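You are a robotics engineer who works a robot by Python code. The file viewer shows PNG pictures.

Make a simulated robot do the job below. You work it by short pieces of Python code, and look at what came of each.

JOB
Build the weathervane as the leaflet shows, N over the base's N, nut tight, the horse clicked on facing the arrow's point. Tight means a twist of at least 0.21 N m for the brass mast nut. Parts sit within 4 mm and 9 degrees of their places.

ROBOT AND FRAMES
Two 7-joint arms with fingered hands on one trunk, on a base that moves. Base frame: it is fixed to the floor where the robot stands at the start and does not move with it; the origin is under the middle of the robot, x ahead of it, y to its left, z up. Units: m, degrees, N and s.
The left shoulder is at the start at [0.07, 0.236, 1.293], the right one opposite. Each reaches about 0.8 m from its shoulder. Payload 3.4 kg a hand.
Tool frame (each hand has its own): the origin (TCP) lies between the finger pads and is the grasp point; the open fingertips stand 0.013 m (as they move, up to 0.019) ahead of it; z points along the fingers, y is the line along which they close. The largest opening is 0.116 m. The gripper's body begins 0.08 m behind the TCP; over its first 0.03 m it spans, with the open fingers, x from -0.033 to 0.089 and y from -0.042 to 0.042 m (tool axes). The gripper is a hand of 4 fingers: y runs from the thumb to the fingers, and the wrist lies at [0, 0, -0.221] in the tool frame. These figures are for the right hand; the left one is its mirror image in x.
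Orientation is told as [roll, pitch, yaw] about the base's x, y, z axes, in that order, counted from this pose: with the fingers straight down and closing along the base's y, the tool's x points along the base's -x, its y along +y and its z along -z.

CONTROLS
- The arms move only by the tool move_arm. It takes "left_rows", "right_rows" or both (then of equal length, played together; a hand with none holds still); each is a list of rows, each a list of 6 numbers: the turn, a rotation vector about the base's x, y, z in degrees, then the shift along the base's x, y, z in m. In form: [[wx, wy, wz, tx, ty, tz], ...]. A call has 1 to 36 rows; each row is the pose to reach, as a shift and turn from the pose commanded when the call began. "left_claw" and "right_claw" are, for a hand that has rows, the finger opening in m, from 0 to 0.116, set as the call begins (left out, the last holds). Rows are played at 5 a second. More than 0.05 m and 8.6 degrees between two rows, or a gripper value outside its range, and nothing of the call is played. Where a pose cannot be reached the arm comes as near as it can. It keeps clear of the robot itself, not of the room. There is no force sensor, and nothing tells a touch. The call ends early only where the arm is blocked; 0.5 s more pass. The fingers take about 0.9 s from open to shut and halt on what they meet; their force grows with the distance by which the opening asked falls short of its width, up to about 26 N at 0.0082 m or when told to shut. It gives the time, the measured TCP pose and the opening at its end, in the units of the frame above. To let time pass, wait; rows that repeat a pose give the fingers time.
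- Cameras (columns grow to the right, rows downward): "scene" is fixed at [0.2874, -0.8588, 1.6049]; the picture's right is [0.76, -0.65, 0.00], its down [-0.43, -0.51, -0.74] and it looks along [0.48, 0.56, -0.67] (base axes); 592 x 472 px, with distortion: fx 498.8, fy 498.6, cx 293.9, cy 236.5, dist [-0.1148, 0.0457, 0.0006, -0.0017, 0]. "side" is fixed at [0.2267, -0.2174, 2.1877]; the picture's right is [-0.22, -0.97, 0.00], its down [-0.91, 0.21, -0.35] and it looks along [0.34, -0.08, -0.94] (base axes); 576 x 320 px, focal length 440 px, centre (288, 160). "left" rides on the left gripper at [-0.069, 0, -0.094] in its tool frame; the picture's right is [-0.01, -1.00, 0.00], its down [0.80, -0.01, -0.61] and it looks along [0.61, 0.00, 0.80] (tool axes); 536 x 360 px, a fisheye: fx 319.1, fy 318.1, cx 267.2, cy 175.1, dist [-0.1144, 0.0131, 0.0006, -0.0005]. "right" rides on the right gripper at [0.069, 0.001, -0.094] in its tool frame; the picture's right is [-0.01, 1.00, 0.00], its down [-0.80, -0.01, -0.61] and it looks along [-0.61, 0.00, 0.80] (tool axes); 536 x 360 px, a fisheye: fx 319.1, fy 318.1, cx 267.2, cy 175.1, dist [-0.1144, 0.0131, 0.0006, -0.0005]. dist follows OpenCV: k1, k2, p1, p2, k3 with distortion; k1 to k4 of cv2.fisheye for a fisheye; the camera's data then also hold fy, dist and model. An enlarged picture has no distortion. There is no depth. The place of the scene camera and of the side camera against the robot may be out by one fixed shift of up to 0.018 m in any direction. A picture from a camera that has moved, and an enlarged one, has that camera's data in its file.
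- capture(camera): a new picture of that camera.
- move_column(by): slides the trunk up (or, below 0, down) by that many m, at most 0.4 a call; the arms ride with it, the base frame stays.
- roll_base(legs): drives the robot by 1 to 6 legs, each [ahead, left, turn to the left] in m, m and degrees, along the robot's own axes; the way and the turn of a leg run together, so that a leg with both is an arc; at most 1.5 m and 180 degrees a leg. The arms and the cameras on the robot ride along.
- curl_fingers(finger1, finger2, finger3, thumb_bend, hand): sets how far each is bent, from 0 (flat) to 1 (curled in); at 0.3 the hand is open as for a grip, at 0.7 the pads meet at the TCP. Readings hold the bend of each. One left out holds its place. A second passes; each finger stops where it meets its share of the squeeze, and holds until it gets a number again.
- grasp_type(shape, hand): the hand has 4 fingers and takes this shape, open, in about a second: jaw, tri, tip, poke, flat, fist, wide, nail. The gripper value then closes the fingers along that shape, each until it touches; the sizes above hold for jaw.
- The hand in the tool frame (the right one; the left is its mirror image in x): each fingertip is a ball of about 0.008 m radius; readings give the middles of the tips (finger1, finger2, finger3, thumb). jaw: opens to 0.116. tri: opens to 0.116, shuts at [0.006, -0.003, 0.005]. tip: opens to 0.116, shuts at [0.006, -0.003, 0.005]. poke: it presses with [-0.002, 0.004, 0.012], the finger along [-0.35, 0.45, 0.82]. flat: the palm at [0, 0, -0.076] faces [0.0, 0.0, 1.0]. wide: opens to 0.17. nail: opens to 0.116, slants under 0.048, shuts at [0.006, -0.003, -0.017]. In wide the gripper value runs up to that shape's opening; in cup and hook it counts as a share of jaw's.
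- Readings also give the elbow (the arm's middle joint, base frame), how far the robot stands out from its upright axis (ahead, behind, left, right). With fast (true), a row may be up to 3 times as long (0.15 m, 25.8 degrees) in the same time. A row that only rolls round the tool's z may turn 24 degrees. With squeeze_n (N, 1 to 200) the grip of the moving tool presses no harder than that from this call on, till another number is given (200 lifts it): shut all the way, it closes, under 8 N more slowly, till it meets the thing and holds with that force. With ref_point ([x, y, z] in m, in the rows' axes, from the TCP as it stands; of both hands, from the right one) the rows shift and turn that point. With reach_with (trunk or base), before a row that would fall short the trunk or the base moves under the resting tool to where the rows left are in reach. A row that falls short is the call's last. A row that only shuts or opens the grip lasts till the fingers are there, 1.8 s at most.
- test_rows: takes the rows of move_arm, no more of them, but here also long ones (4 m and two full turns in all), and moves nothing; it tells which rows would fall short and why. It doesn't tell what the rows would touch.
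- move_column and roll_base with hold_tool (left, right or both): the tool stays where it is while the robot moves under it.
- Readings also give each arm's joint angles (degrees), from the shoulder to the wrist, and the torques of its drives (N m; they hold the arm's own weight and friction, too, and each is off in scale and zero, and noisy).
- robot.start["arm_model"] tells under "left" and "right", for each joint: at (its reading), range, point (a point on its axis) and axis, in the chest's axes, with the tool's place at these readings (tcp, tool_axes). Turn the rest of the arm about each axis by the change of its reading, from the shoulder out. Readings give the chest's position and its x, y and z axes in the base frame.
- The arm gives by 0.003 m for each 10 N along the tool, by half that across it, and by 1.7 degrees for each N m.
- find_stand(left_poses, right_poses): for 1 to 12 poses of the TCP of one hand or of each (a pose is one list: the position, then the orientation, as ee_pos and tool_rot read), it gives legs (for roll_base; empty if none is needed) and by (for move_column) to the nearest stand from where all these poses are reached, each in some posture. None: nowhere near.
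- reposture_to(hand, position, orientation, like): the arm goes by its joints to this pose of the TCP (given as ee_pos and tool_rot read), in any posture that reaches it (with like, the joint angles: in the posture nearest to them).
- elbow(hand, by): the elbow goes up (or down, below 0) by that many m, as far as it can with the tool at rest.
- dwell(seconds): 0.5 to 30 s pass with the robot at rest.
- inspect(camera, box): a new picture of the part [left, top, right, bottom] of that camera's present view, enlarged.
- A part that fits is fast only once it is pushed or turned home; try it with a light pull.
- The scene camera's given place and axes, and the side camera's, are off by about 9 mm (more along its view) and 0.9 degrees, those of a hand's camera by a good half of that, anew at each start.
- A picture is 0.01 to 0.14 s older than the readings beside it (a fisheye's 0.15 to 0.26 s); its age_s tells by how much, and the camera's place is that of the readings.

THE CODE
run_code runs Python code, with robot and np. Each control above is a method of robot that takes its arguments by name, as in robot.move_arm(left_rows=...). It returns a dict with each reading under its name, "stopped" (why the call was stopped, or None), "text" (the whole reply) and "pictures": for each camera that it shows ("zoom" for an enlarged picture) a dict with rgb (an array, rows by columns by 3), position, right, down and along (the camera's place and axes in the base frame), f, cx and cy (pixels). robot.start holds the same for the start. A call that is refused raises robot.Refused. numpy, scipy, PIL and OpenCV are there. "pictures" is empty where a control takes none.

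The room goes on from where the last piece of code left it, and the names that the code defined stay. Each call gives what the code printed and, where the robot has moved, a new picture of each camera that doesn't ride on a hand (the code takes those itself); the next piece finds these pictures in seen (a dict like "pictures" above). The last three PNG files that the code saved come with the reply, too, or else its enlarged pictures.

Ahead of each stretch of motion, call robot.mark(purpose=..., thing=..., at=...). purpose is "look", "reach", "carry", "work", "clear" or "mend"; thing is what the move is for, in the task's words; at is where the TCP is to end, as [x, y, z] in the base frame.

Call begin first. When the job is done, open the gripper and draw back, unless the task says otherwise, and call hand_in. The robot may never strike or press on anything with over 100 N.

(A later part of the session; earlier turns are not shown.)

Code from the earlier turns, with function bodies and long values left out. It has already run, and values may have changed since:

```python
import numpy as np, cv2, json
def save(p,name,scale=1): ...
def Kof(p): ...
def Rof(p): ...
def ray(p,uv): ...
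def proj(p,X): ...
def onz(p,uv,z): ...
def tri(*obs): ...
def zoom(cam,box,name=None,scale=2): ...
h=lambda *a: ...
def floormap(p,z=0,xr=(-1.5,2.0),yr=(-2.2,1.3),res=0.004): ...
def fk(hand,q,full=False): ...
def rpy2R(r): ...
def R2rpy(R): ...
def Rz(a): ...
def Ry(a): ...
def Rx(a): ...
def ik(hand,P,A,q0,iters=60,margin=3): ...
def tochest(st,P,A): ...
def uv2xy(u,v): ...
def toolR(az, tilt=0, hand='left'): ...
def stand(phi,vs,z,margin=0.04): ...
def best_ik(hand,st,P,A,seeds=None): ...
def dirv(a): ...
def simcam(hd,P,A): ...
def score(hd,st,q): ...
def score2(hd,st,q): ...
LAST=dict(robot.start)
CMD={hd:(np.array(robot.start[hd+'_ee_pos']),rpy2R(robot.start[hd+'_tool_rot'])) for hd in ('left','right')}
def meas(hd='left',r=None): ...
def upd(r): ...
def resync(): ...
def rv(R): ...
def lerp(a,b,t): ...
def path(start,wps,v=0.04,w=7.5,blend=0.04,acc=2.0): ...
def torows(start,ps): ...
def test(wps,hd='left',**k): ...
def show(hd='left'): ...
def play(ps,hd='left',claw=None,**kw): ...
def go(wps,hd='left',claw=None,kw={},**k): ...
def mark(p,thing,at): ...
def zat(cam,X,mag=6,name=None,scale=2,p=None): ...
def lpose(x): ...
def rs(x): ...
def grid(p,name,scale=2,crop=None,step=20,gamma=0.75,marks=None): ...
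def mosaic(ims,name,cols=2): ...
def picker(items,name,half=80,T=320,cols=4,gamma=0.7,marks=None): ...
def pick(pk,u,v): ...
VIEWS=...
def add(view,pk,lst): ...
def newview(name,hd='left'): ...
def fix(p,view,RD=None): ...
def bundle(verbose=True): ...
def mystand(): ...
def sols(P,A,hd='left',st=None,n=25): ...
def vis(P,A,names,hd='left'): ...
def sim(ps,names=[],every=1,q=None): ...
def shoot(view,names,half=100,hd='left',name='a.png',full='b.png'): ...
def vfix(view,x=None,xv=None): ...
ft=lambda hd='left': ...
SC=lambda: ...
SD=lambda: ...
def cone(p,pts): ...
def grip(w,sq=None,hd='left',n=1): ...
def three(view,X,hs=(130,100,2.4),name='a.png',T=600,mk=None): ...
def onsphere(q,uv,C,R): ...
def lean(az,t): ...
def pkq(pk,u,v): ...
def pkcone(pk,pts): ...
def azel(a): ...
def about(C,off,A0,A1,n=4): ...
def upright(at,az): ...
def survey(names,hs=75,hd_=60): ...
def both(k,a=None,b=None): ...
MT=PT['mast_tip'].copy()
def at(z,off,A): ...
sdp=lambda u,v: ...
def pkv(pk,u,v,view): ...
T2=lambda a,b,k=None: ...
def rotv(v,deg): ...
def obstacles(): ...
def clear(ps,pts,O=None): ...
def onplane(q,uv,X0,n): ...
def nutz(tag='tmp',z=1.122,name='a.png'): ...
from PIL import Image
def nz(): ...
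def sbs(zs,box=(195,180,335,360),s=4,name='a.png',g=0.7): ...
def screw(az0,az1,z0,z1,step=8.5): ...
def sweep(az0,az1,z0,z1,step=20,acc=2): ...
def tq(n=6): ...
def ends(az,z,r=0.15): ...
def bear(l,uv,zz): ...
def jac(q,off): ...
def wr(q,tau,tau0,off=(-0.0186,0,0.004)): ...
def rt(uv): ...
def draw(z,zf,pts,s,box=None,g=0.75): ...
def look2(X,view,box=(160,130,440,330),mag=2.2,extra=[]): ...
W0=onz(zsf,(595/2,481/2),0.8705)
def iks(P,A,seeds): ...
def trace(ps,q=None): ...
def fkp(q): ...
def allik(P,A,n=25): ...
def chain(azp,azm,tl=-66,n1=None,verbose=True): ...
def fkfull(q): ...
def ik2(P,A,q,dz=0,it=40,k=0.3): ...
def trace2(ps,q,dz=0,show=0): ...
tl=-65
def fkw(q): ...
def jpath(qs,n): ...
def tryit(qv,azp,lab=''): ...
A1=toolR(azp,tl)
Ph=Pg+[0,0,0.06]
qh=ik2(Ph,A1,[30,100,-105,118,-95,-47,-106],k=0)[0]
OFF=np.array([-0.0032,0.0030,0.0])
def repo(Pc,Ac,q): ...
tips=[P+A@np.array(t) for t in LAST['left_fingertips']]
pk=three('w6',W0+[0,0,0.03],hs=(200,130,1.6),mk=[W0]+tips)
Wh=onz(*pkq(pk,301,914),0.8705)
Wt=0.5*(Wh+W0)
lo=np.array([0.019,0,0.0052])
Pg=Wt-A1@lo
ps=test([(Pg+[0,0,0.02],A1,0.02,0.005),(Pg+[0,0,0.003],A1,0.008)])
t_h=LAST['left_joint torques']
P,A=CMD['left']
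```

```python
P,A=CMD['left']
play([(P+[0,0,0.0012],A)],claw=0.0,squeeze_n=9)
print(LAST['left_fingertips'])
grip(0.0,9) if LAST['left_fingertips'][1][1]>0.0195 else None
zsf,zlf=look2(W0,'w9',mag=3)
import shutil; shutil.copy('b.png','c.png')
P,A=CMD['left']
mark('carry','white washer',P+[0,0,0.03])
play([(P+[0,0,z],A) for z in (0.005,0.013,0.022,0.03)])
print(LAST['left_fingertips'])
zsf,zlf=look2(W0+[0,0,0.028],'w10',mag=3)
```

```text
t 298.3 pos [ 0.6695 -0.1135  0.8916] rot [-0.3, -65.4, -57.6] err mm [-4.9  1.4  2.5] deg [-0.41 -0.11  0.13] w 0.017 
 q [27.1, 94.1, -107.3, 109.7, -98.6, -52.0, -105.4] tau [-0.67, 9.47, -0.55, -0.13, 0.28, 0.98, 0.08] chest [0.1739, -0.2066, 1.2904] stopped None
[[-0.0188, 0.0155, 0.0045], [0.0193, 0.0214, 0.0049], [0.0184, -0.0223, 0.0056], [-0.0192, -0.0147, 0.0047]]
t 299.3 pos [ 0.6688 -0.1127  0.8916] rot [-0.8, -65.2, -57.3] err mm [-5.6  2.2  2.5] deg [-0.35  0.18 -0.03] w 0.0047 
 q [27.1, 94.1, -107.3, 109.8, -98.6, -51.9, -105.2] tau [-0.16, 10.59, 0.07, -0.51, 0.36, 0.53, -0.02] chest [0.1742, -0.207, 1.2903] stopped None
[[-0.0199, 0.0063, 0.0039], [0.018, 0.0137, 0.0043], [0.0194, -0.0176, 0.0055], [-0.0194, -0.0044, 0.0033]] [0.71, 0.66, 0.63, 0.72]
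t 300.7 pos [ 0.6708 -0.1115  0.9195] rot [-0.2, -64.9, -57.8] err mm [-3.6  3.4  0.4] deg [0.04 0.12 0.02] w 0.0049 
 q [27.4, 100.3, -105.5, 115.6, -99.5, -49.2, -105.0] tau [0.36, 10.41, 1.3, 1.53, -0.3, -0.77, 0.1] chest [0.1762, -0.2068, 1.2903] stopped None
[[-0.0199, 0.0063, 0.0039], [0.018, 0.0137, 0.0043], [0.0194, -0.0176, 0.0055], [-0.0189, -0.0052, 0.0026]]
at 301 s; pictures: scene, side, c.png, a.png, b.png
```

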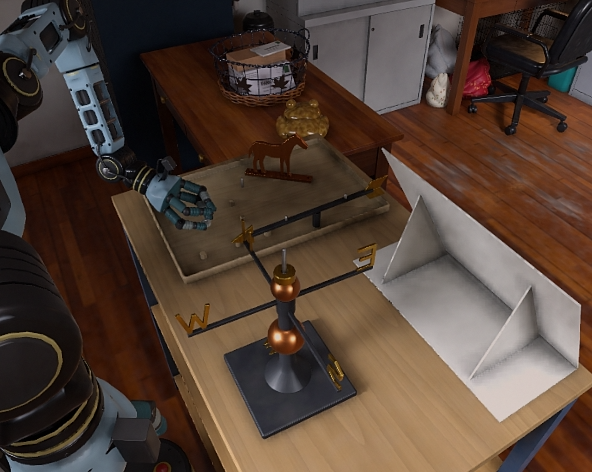

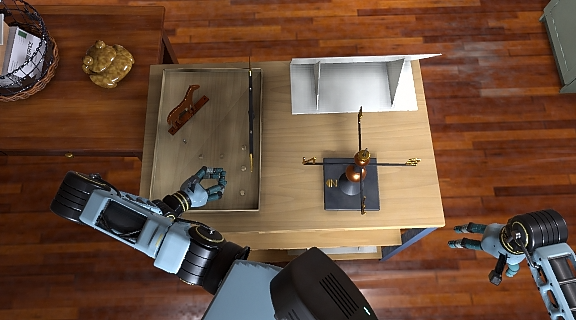

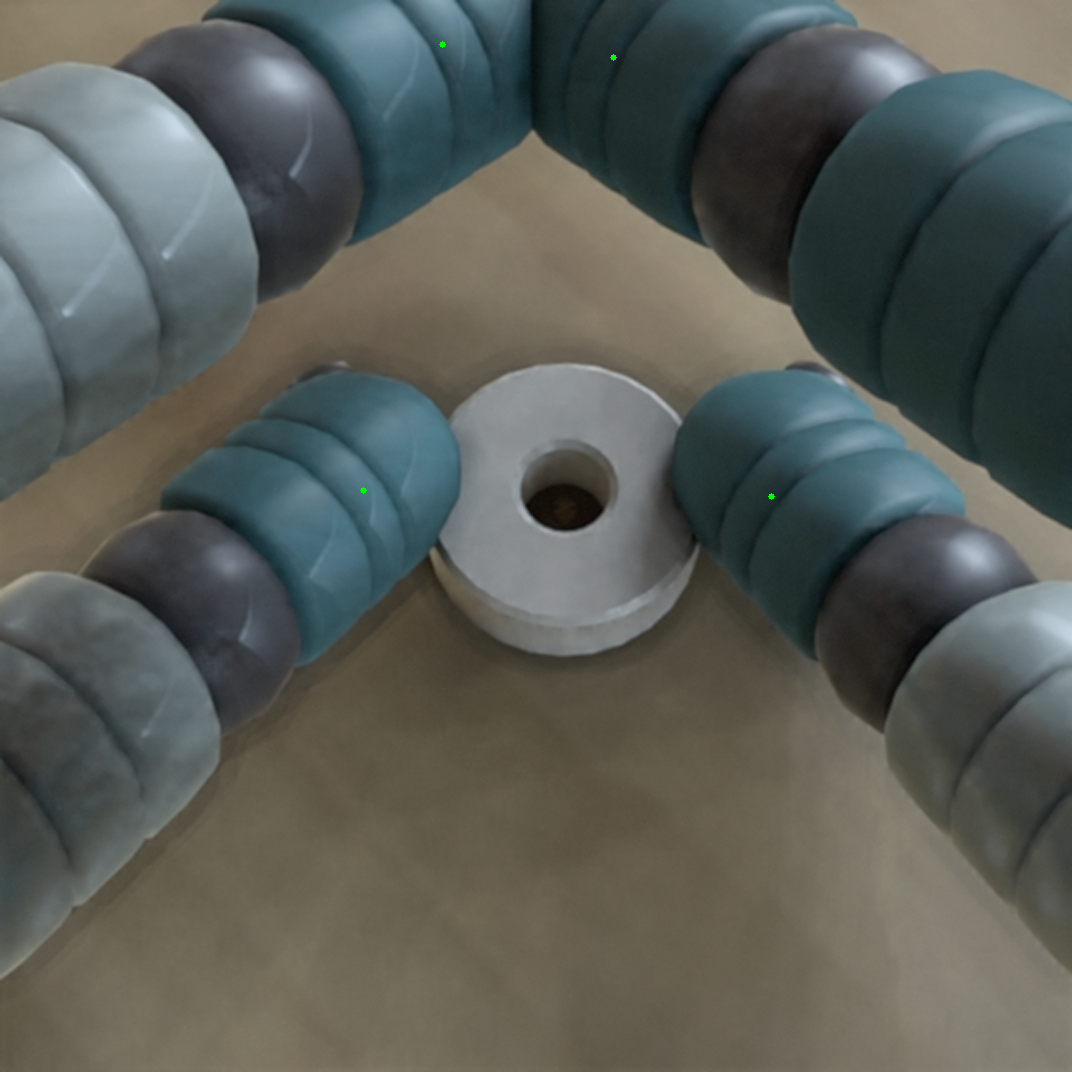

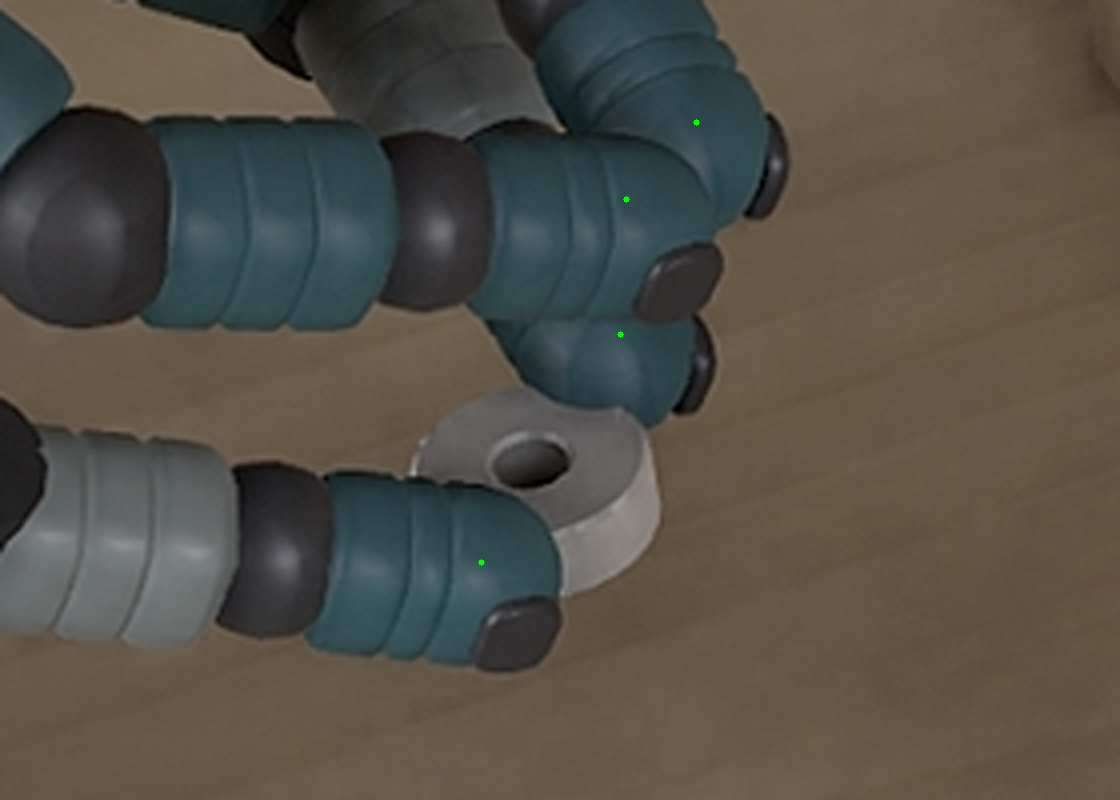

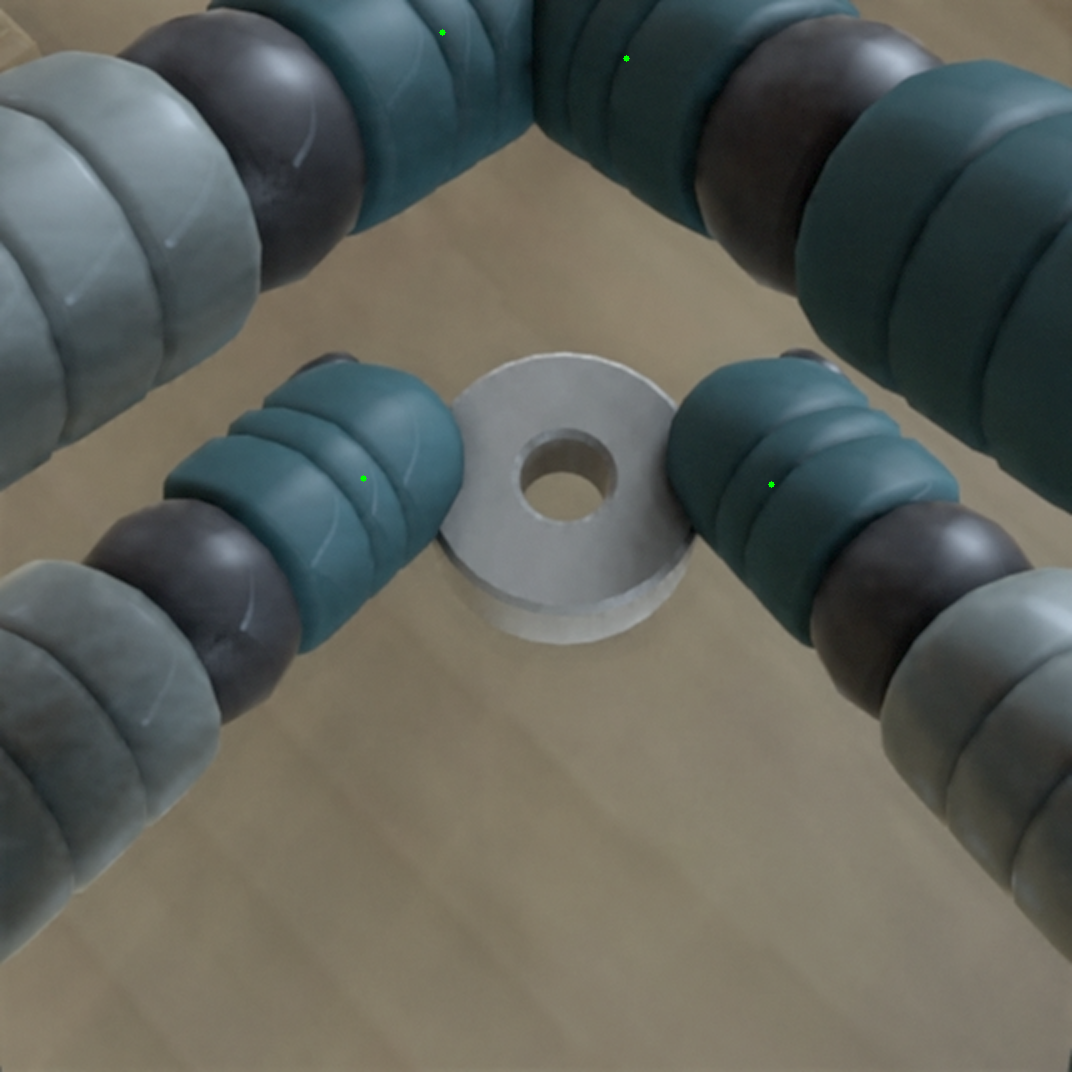

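```python
P,A=CMD['left']
wt=np.array([0.0195,-0.002,0.0045])
def carry(azm,via,azv,show=False):
    A2=toolR(azm,tl); Pm=at(1.1587+0.018,wt,A2)
    wps=[(P+[0,0,0.04],A,0.02,0.03),(np.array(via),toolR(azv,tl)),(Pm+[0.005,0.01,0.025],A2,0.035,0.02),(Pm,A2,0.012)]
    ps=path(CMD['left'],wps,v=0.04,acc=2.5)
    ps2=ps+[(Pm-[0,0,0.03],A2),(Pm-[0,0,0.055],A2)]
    r=robot.test_rows(left_rows=torows(CMD['left'],ps2[:36]))
    print(azm,via,azv,len(ps),r['text'][:150].replace('\n',' | '))
    trace2(ps2,LAST['left_joint angles'],0,show=3 if show else 0)
    return ps
for azm,via,azv in [(-110,[0.72,-0.30,1.16],-85),(-95,[0.72,-0.30,1.16],-80),(-80,[0.72,-0.31,1.16],-80),(-125,[0.70,-0.28,1.16],-95),(-60,[0.76,-0.33,1.17],-65),(-100,[0.74,-0.27,1.16],-70)]:
    ps=carry(azm,via,azv)
```

```text
-110 [0.72, -0.3, 1.16] -85 21 every row is in reach | left fingertips at the last pose, as now bent (base frame): [[0.574, -0.519, 1.157], [0.587, -0.507, 1.122], [0.557, -0.497, 1.1
  err [0. 0.] margin [14.  3. 43. 13. 32. 67. 67.] end [ -52.  139.   33.  114. -128.  -18.  -42.] elbow [ 0.63 -0.07  1.41] min|j6| 18.0
-95 [0.72, -0.3, 1.16] -80 21 every row is in reach | left fingertips at the last pose, as now bent (base frame): [[0.578, -0.518, 1.157], [0.588, -0.503, 1.122], [0.556, -0.501, 1.1
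  err [0.015 1.856] margin [ 0. 20. 43. 11.  8. 67. 67.] end [ -66.  126.   55.  124. -156.   12.  -18.] elbow [ 0.65 -0.03  1.35] min|j6| 2.0
-80 [0.72, -0.31, 1.16] -80 21 every row is in reach | left fingertips at the last pose, as now bent (base frame): [[0.583, -0.516, 1.157], [0.588, -0.499, 1.122], [0.556, -0.505, 1.1
  err [0.009 1.909] margin [ 0. 17. 43.  7.  0. 67. 67.] end [ -66.  130.   56.  131. -164.   35.    3.] elbow [ 0.65 -0.05  1.35] min|j6| 5.0
-125 [0.7, -0.28, 1.16] -95 21 every row is in reach | left fingertips at the last pose, as now bent (base frame): [[0.569, -0.519, 1.157], [0.585, -0.511, 1.122], [0.558, -0.493, 1.1
  err [0.    0.077] margin [12.  0. 43. 15. 18. 67. 67.] end [ -54.  147.   30.  100. -144.  -39.  -30.] elbow [ 0.63 -0.1   1.41] min|j6| 32.0
-60 [0.76, -0.33, 1.17] -65 21 every row is in reach | left fingertips at the last pose, as now bent (base frame): [[0.587, -0.512, 1.157], [0.586, -0.494, 1.122], [0.558, -0.51, 1.12
  err [0.003 0.479] margin [ 4.  0. 43.  4. 64. 52. 14.] end [ -62.  147.   52.  133.   19.  -63. -156.] elbow [ 0.63 -0.12  1.39] min|j6| 10.0
-100 [0.74, -0.27, 1.16] -70 21 every row is in reach | left fingertips at the last pose, as now bent (base frame): [[0.577, -0.519, 1.157], [0.588, -0.504, 1.122], [0.556, -0.5, 1.122
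  err [0.013 1.637] margin [ 0.  8. 43. 10. 39. 67. 67.] end [ -66.  126.   54.  121. -125.    5.  -51.] elbow [ 0.65 -0.03  1.35] min|j6| 3.0
at 301 s; pictures: scene, side
```

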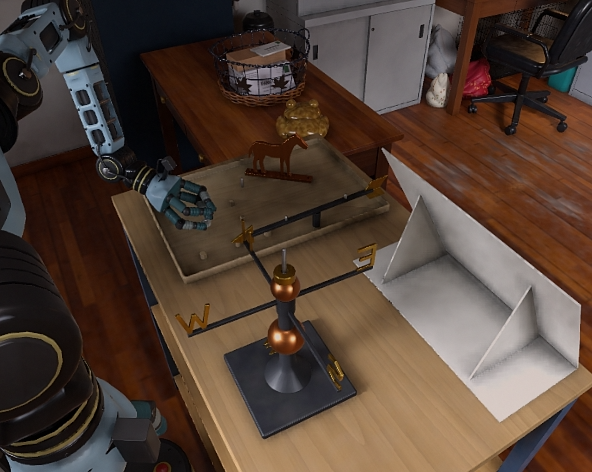

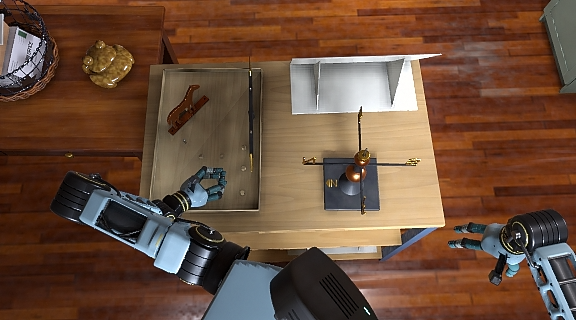

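```python
Xw=P+A@wt
za=zat('left',Xw,5,p=fix(VIEWS['w10']['pic'],'w10'))
upd(robot.dwell(seconds=4))
zb=zat('left',Xw,5,p=fix(VIEWS['w10']['pic'],'w10'))
Image.fromarray(np.hstack([za['rgb'],zb['rgb'],np.clip(128+3*(zb['rgb'].astype(int)-za['rgb']),0,255).astype(np.uint8)])).save('a.png')
print(LAST['left_fingertips'],LAST['time_s'])
```

```text
[[-0.0199, 0.0063, 0.0039], [0.018, 0.0137, 0.0043], [0.0194, -0.0176, 0.0055], [-0.0189, -0.0052, 0.0026]] 304.7
at 305 s; pictures: scene, side, a.png
```

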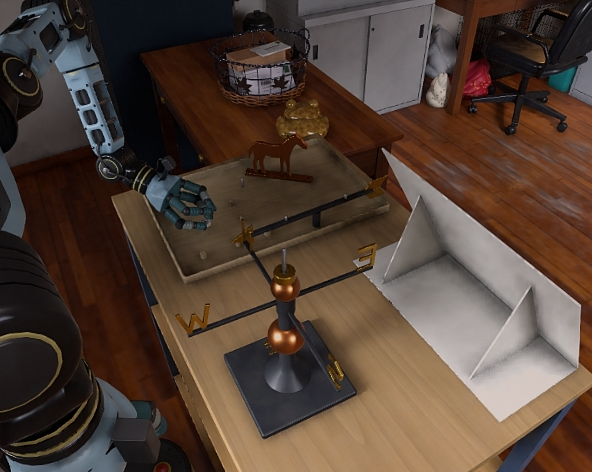

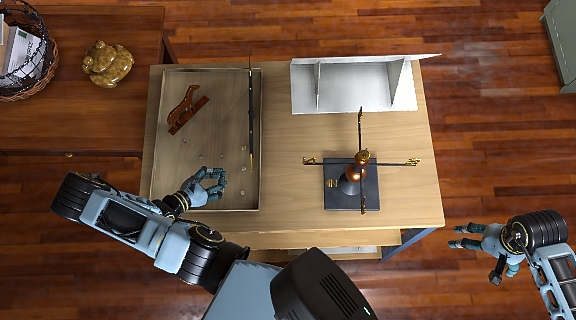

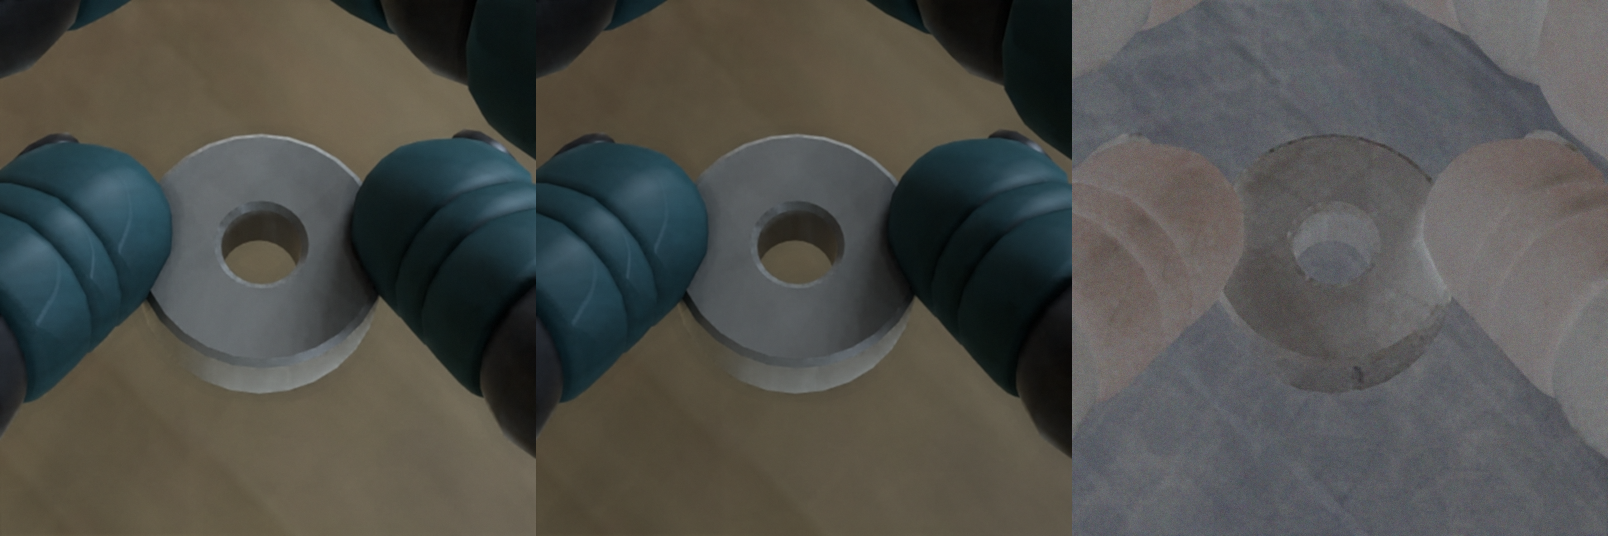

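```python
ps=carry(-110,[0.715,-0.30,1.165],-85)
print([p[0].round(3).tolist() for p in ps[::2]])
mark('carry','white washer',ps[-1][0])
play(ps)
print(LAST['left_fingertips'])
P,A=CMD['left']
zsf,zlf=look2(MT+[0,0,0.012],'w11',box=(156,118,436,358),mag=4,extra=[MT,P+A@wt])
```

```text
-110 [0.715, -0.3, 1.165] -85 21 every row is in reach | left fingertips at the last pose, as now bent (base frame): [[0.574, -0.519, 1.157], [0.587, -0.507, 1.122], [0.557, -0.497, 1.1
  err [0. 0.] margin [14.  3. 43. 12. 33. 67. 67.] end [ -52.  139.   33.  114. -128.  -18.  -42.] elbow [ 0.63 -0.07  1.41] min|j6| 18.0
[[0.674, -0.115, 0.923], [0.675, -0.118, 0.955], [0.684, -0.161, 1.01], [0.696, -0.211, 1.066], [0.707, -0.262, 1.122], [0.702, -0.317, 1.168], [0.667, -0.371, 1.185], [0.631, -0.425, 1.2], [0.594, -0.479, 1.215], [0.577, -0.506, 1.205], [0.576, -0.509, 1.196]]
t 309.8 pos [ 0.5727 -0.5071  1.1968] rot [-0.1, -65.0, -109.9] err mm [-2.8  2.3  0.5] deg [0.01 0.04 0.01] w 0.0001 
 q [-39.2, 139.7, 29.5, 116.7, -135.0, -19.8, -27.5] tau [8.75, 2.99, 4.53, -2.7, 0.12, -0.36, 0.08] chest [0.1757, -0.2085, 1.2884] stopped None
[[-0.0198, 0.0058, 0.005], [0.0186, 0.006, 0.0041], [0.0192, -0.0061, 0.0046], [-0.0189, -0.0051, 0.0058]]
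at 310 s; pictures: scene, side, a.png, b.png
```

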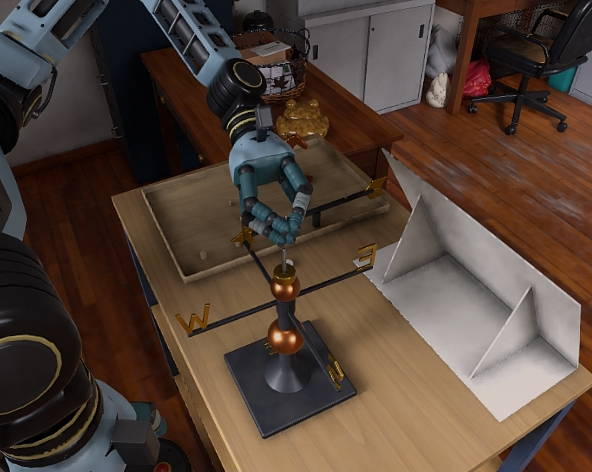

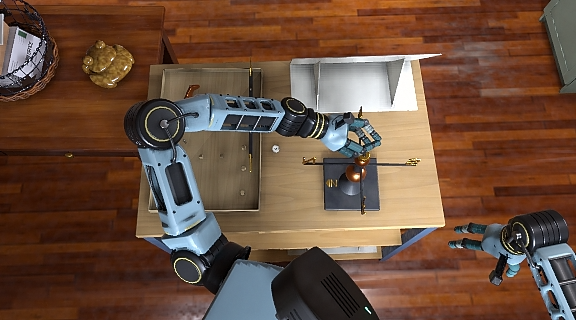

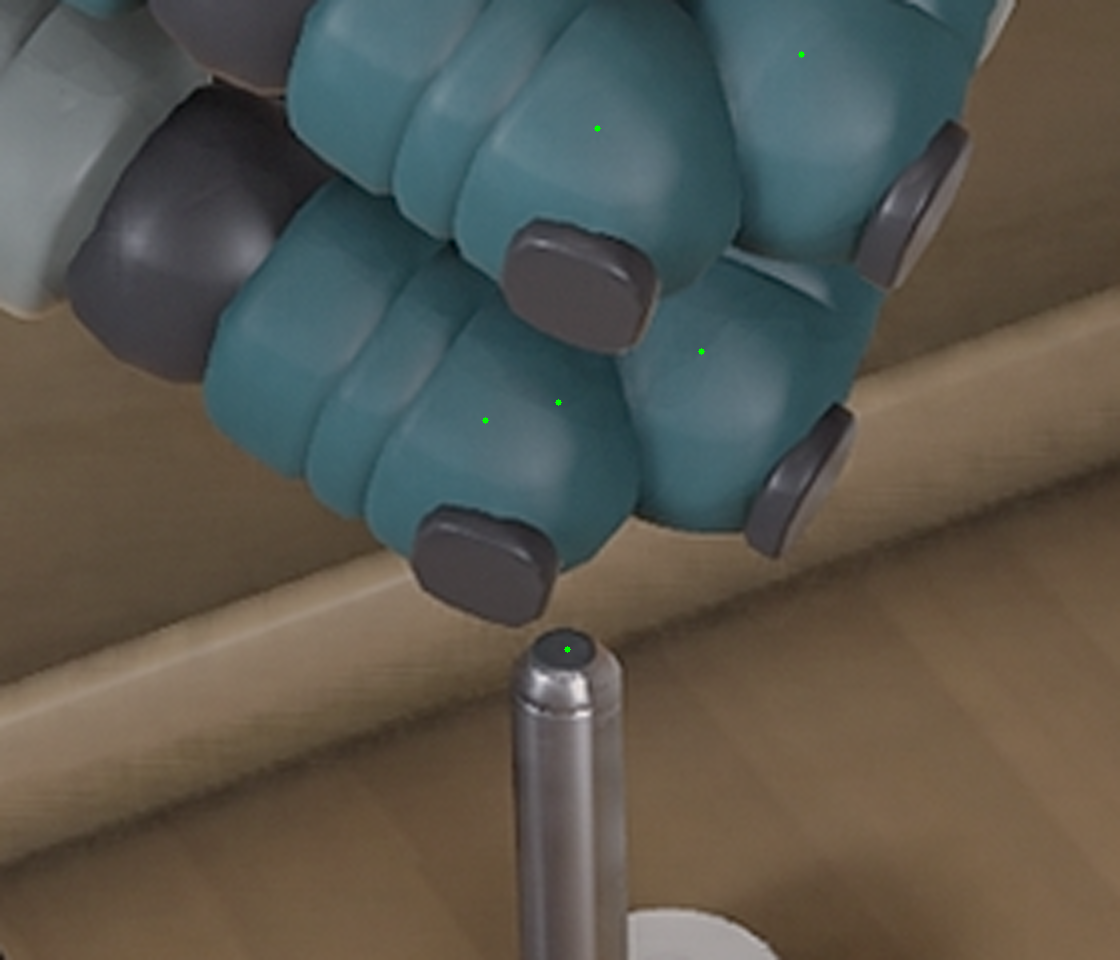

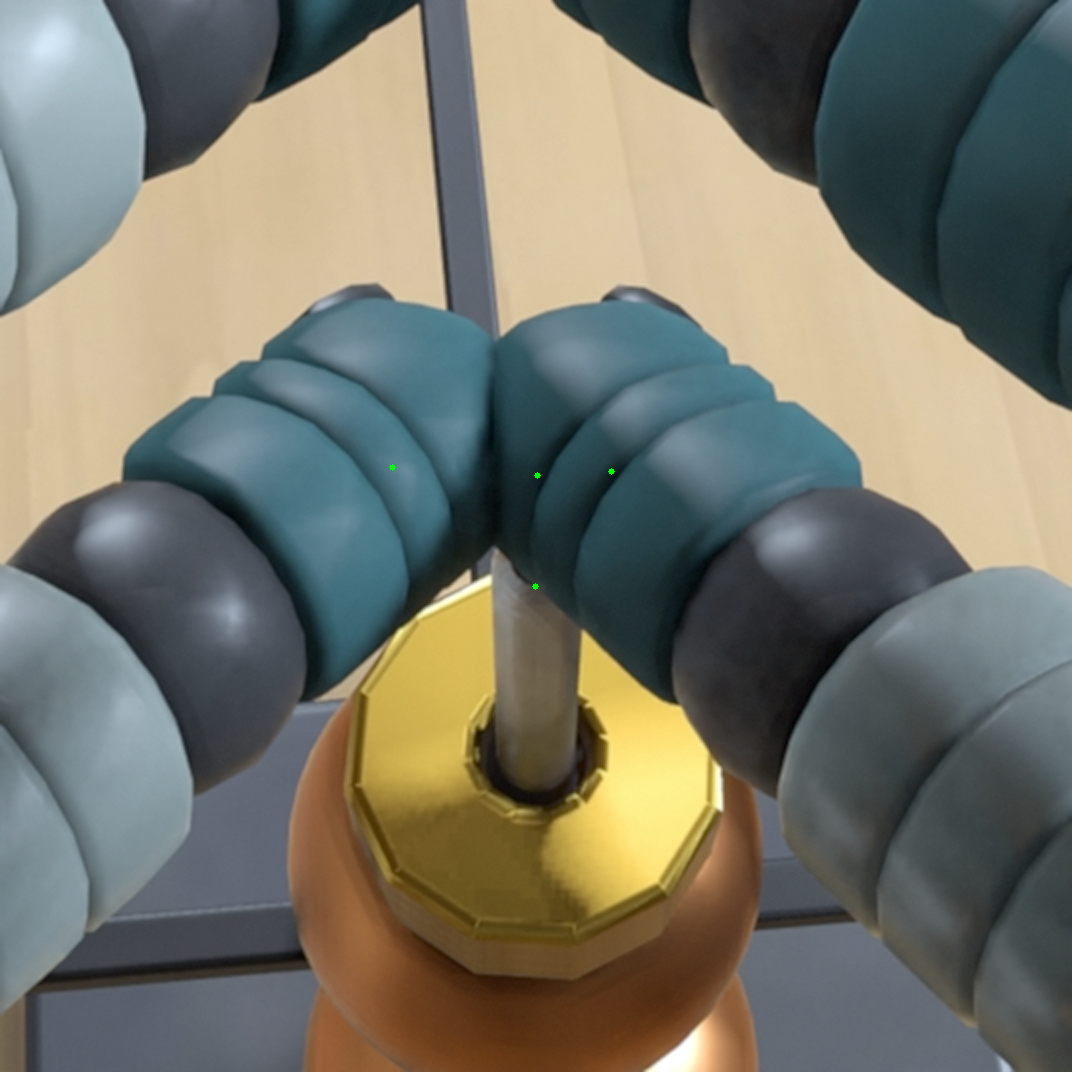

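```python
sc=SC(); sd=SD()
Wg=onz(sd,(275.5,148.5),0.8645); print(Wg)
zd=zat('side',Wg,4,p=sd); zdf=fix(zd,'side')
zs=zat('scene',Wg,6,p=sc); zsf=fix(zs,'scene')
Image.fromarray(draw(zd,zdf,[Wg],2)).save('a.png')
Image.fromarray(draw(zs,zsf,[Wg],2)).save('b.png')
```

```text
[ 0.7441 -0.3005  0.8645]
at 310 s; pictures: a.png, b.png
```

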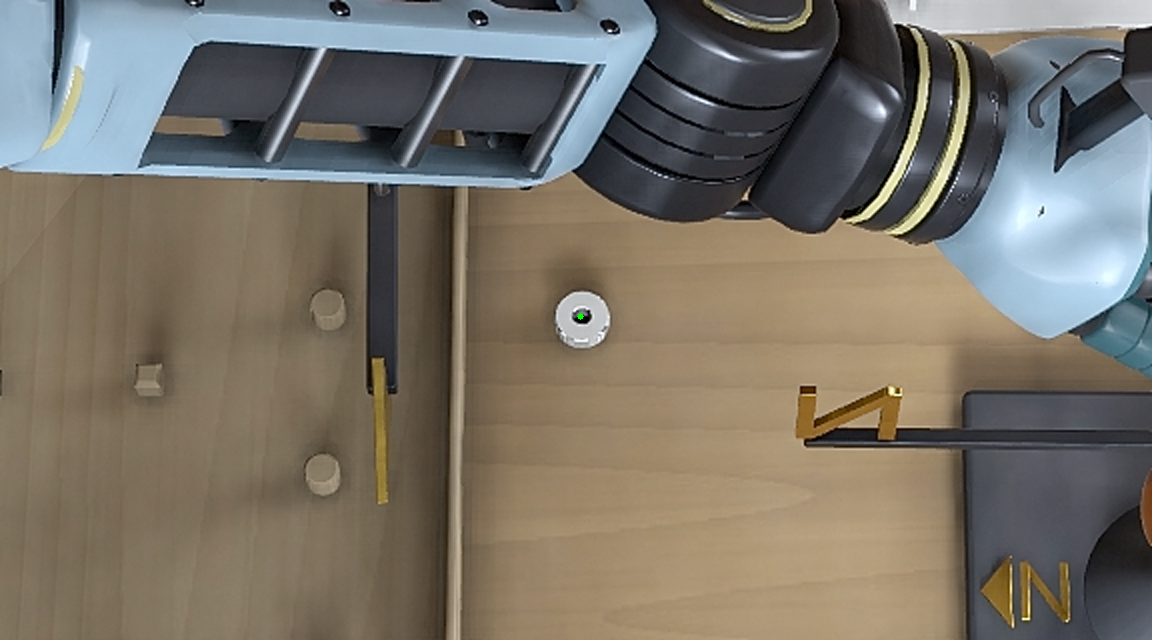

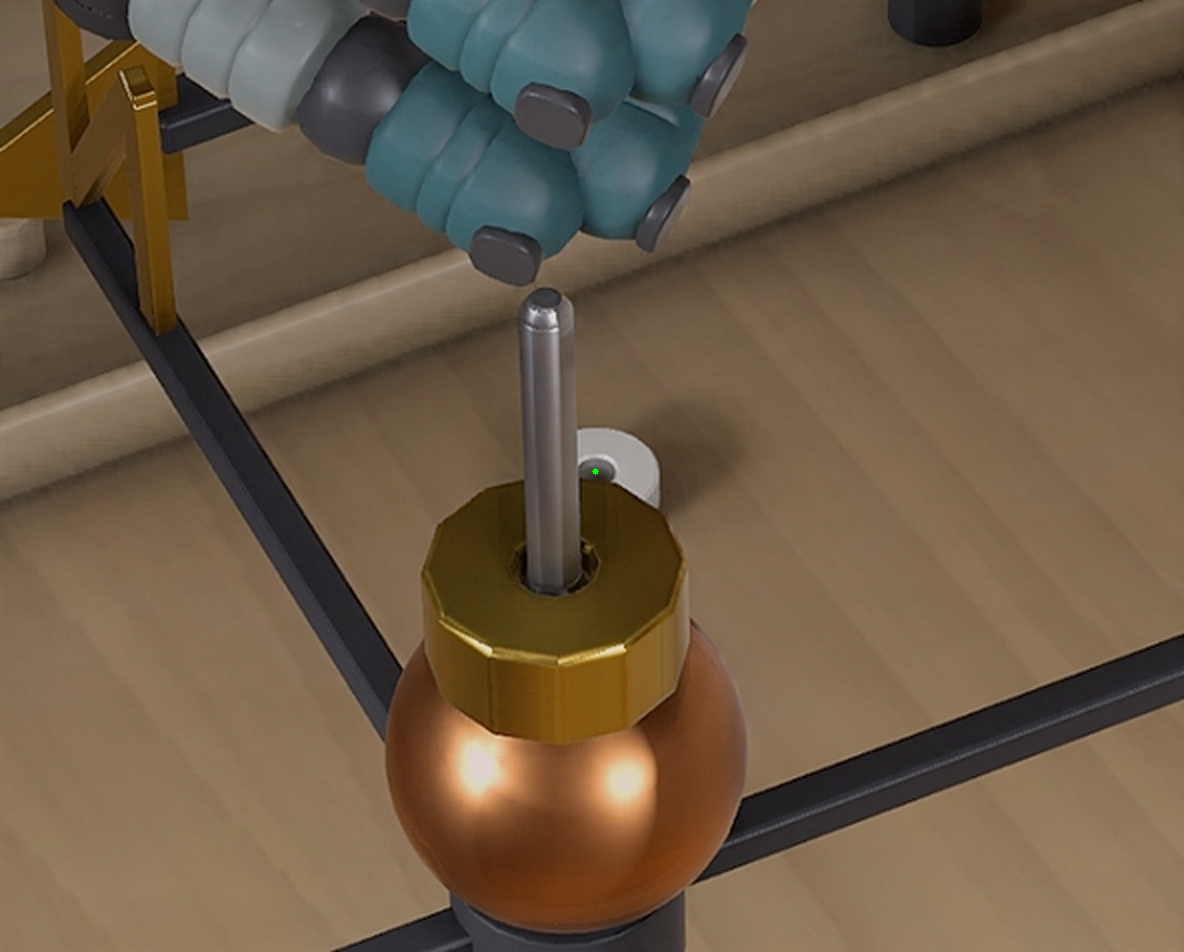

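```python
W1=tri([(zdf,(582/2,316/2)),(zsf,(596/2,471/2))]) if False else onz(zdf,(582/2,316/2),0.8645)
print('washer',W1, onz(zsf,(596/2,472/2),0.8645))
PA=np.array([0.623,-0.177,0.878])
z1_=fix(zat('scene',PA,6,p=sc),'scene'); z2_=fix(zat('side',PA,5,p=sd),'side')
Image.fromarray(draw(z1_,z1_,[PA],2)).save('a.png')
Image.fromarray(draw(z2_,z2_,[PA],2)).save('b.png')
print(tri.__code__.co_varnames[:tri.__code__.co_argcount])
```

```text
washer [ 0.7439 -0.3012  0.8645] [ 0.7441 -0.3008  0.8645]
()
at 310 s; pictures: a.png, b.png
```

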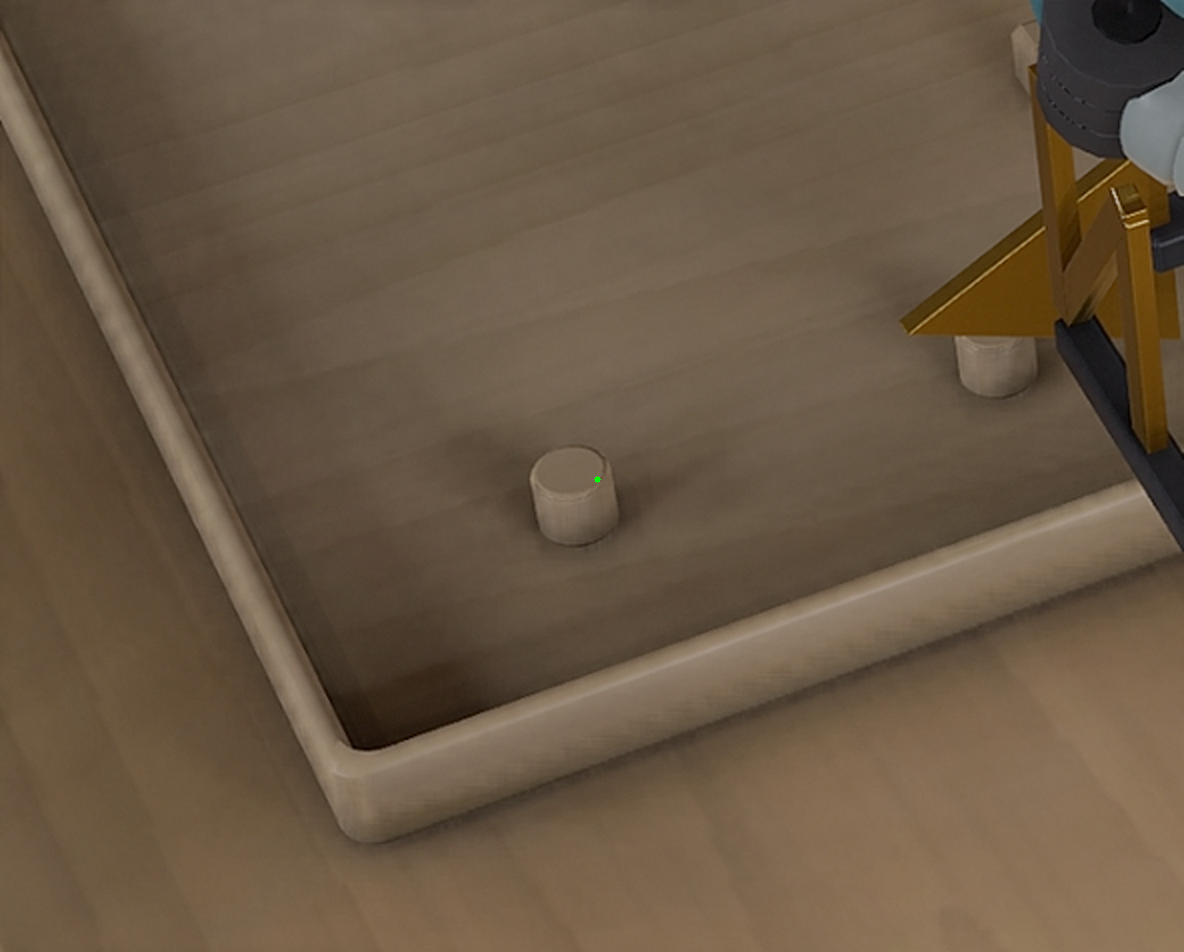

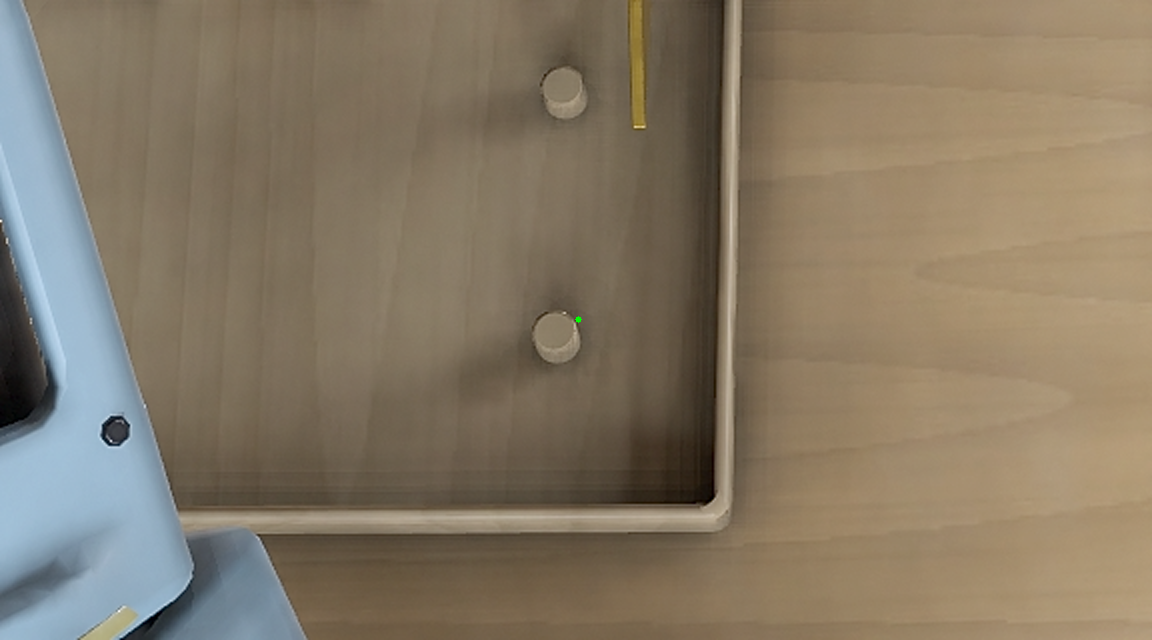

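```python
def tri2(obs):
    M=np.zeros((3,3)); b=np.zeros(3); L=[]
    for p,uv in obs:
        o=np.array(p['position'],float); d=onz(p,uv,0.5)-o; d/=np.linalg.norm(d); Pm=np.eye(3)-np.outer(d,d); M+=Pm; b+=Pm@o; L.append((o,Pm))
    X=np.linalg.solve(M,b); return X,[round(1000*np.linalg.norm(Pm@(X-o)),2) for o,Pm in L]
PA,res=tri2([(z1_,(569.5/2,470/2)),(z2_,(555/2,331/2))]); print('peg top',PA,res)
print('peg foot',onz(z1_,(578/2,519/2),0.8625))
print('corner',tri2([(z1_,(352/2,765/2)),(z2_,(719/2,517/2))]))
print('arrow tip',tri2([(z1_,(906/2,329/2)),(z2_,(639/2,128/2))]))
W1=np.array([0.744,-0.301,0.8645])
An=toolR(72,0); wo=np.array([-0.019,0,0])
Pn=W1-An@wo; Pn[2]=0.93
qn=ik2(Pn,An,[80,65,-100,100,-90,65,60],k=0)[0]; print(qn.round())
q0=np.array(LAST['left_joint angles'])
def jl(qa,qb,n=11):
    for u in np.linspace(0,1,n):
        q=(1-u)*np.array(qa)+u*np.array(qb); x,T,el=fkw(q); print(round(u,2),q.round(),x.round(3),np.round(azel(T[:,2]),0),el.round(2))
jl(q0,qn)
```

```text
peg top [ 0.6219 -0.1691  0.875 ] [np.float64(0.02), np.float64(0.02)]
peg foot [ 0.622  -0.1686  0.8625]
corner (array([ 0.5542, -0.2066,  0.8762]), [np.float64(1.43), np.float64(1.43)])
arrow tip (array([ 0.67  , -0.2078,  0.9062]), [np.float64(0.12), np.float64(0.12)])
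[  81.   53. -102.   89.  -95.   71.   61.]
0.0 [ -39.  140.   30.  117. -135.  -20.  -28.] [ 0.57  -0.506  1.197] [250. -25.] [ 0.61 -0.05  1.44]
0.1 [ -27.  131.   16.  114. -131.  -11.  -19.] [ 0.717 -0.455  1.224] [275. -24.] [0.6  0.   1.44]
0.2 [ -15.  122.    3.  111. -127.   -2.  -10.] [ 0.829 -0.37   1.235] [296. -22.] [0.58 0.05 1.42]
0.3 [  -3.  114.  -10.  108. -123.    7.   -1.] [ 0.898 -0.281  1.214] [312. -24.] [0.57 0.09 1.39]
0.4 [   9.  105.  -23.  105. -119.   16.    8.] [ 0.927 -0.215  1.161] [321. -29.] [0.57 0.11 1.35]
0.5 [  21.   96.  -36.  103. -115.   26.   17.] [ 0.924 -0.19   1.09 ] [324. -38.] [0.57 0.12 1.31]
0.6 [  33.   88.  -49.  100. -111.   35.   25.] [ 0.896 -0.203  1.02 ] [320. -48.] [0.59 0.11 1.27]
0.7 [  45.   79.  -62.   97. -107.   44.   34.] [ 0.853 -0.241  0.966] [311. -59.] [0.6  0.08 1.24]
0.8 [  57.   70.  -76.   94. -103.   53.   43.] [ 0.804 -0.282  0.934] [296. -69.] [0.62 0.04 1.23]
0.9 [ 69.  61. -89.  91. -99.  62.  52.] [ 0.762 -0.311  0.923] [281. -79.] [ 0.64 -0.    1.23]
1.0 [  81.   53. -102.   89.  -95.   71.   61.] [ 0.738 -0.32   0.93 ] [ 81. -90.] [ 0.65 -0.05  1.25]
at 310 s; pictures: none, as the robot has not moved
```

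```python
P,A=CMD['left']
for tgt in ([90,118,-91,129,-77,56,-114],[100,95,-92,122,-78,80,-60]):
    print(tgt); jl(q0,tgt,9)
wps=[(P+[0.005,0.015,0.03],A,0.03,0.02),(np.r_[0.70,-0.33,1.19],toolR(-88,-62)),(np.r_[0.72,-0.19,1.13],toolR(-68,-55))]
ps=test(wps)
Q=trace2(ps,q0,0,show=2)
Pn[2]=1.0; qn=ik2(Pn,An,[80,65,-100,100,-90,65,60],k=0)[0]
jl(Q[-1],qn)
```

```text
[90, 118, -91, 129, -77, 56, -114]
0.0 [ -39.  140.   30.  117. -135.  -20.  -28.] [ 0.57  -0.506  1.197] [250. -25.] [ 0.61 -0.05  1.44]
0.12 [ -23.  137.   14.  118. -128.  -10.  -38.] [ 0.682 -0.459  1.222] [273. -27.] [ 0.58 -0.01  1.47]
0.25 [  -7.  134.   -1.  120. -120.   -1.  -49.] [ 0.774 -0.382  1.252] [295. -27.] [0.55 0.04 1.47]
0.38 [   9.  132.  -16.  121. -113.    9.  -60.] [ 0.832 -0.289  1.268] [312. -26.] [0.52 0.08 1.47]
0.5 [  25.  129.  -31.  123. -106.   18.  -71.] [ 0.856 -0.201  1.258] [324. -29.] [0.49 0.12 1.44]
0.62 [ 42. 126. -46. 124. -99.  28. -82.] [ 0.851 -0.139  1.223] [330. -36.] [0.47 0.15 1.41]
0.75 [ 58. 123. -61. 126. -92.  37. -92.] [ 0.822 -0.115  1.176] [326. -44.] [0.46 0.17 1.37]
0.88 [  74.  121.  -76.  127.  -84.   47. -103.] [ 0.778 -0.127  1.132] [312. -51.] [0.46 0.18 1.33]
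1.0 [  90.  118.  -91.  129.  -77.   56. -114.] [ 0.721 -0.16   1.104] [288. -54.] [0.47 0.18 1.29]
[100, 95, -92, 122, -78, 80, -60]
0.0 [ -39.  140.   30.  117. -135.  -20.  -28.] [ 0.57  -0.506  1.197] [250. -25.] [ 0.61 -0.05  1.44]
0.12 [ -22.  134.   14.  117. -128.   -7.  -32.] [ 0.707 -0.453  1.236] [278. -26.] [0.58 0.   1.46]
0.25 [  -4.  129.   -1.  118. -121.    5.  -36.] [ 0.807 -0.363  1.268] [301. -24.] [0.55 0.06 1.46]
0.38 [  13.  123.  -16.  119. -114.   18.  -40.] [ 0.86  -0.267  1.271] [318. -26.] [0.53 0.1  1.43]
0.5 [  30.  117.  -31.  119. -106.   30.  -44.] [ 0.873 -0.197  1.241] [327. -32.] [0.52 0.14 1.4 ]
0.62 [ 48. 112. -46. 120. -99.  43. -48.] [ 0.853 -0.168  1.194] [327. -42.] [0.52 0.15 1.36]
0.75 [ 65. 106. -62. 121. -92.  55. -52.] [ 0.812 -0.176  1.151] [317. -53.] [0.53 0.15 1.32]
0.88 [ 83. 101. -77. 121. -85.  68. -56.] [ 0.756 -0.199  1.125] [296. -63.] [0.55 0.14 1.3 ]
1.0 [100.  95. -92. 122. -78.  80. -60.] [ 0.698 -0.214  1.119] [265. -71.] [0.57 0.13 1.29]
12 rows: every row is in reach
left fingertips at the last pose, as now bent (base frame): [[0.728, -0.199, 1.143], [0.72, -0.178, 1.112], [0.709, -0.182, 1.112], [0.718, -0.203, 1.143]]
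  err [0. 0.] margin [ 28.   6.  92.   9.  26.  89. 129.] end [  18.  139.  -55.  135. -130.  -23.  -43.] elbow [0.48 0.1  1.47] min|j6| 22.0
      [ 0.577 -0.506  1.203] [ -38.  141.   28.  115. -135.  -22.  -26.] [ 0.61 -0.06  1.45]
      [ 0.604 -0.462  1.219] [ -25.  138.   17.  120. -137.  -24.  -23.] [ 0.58 -0.02  1.46]
      [ 0.65  -0.399  1.205] [ -12.  133.   -1.  124. -138.  -25.  -25.] [0.56 0.03 1.47]
      [ 0.693 -0.334  1.19 ] [  -1.  133.  -20.  126. -137.  -26.  -29.] [0.54 0.06 1.47]
      [ 0.71  -0.262  1.161] [  11.  136.  -39.  132. -134.  -25.  -35.] [0.51 0.09 1.47]
      [ 0.719 -0.199  1.134] [  17.  139.  -53.  134. -131.  -23.  -42.] [0.48 0.1  1.47]
0.0 [  18.  139.  -55.  135. -130.  -23.  -43.] [ 0.72  -0.191  1.13 ] [292. -35.] [0.48 0.1  1.47]
0.1 [  25.  131.  -60.  131. -126.  -12.  -32.] [ 0.764 -0.175  1.117] [302. -34.] [0.49 0.13 1.44]
0.2 [  32.  122.  -64.  126. -122.   -2.  -22.] [ 0.796 -0.164  1.094] [309. -35.] [0.5  0.14 1.4 ]
0.3 [  39.  114.  -68.  122. -119.    8.  -12.] [ 0.815 -0.163  1.064] [313. -39.] [0.52 0.15 1.36]
0.4 [  46.  106.  -73.  118. -115.   18.   -1.] [ 0.822 -0.175  1.032] [314. -44.] [0.54 0.15 1.33]
0.5 [  53.   97.  -77.  114. -111.   28.    9.] [ 0.819 -0.197  1.003] [312. -51.] [0.56 0.13 1.3 ]
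0.6 [  60.   89.  -81.  110. -107.   39.   20.] [ 0.808 -0.225  0.981] [307. -58.] [0.58 0.11 1.28]
0.7 [  67.   81.  -86.  106. -103.   49.   30.] [ 0.791 -0.255  0.969] [301. -65.] [0.61 0.08 1.26]
0.8 [  74.   73.  -90.  102. -100.   59.   40.] [ 0.772 -0.283  0.968] [293. -73.] [0.63 0.05 1.26]
0.9 [ 81.  64. -94.  98. -96.  69.  51.] [ 0.754 -0.305  0.979] [285. -81.] [0.64 0.01 1.26]
1.0 [ 88.  56. -99.  94. -92.  80.  61.] [ 0.738 -0.32   1.   ] [ 81. -90.] [ 0.65 -0.03  1.28]
at 310 s; pictures: scene, side
```

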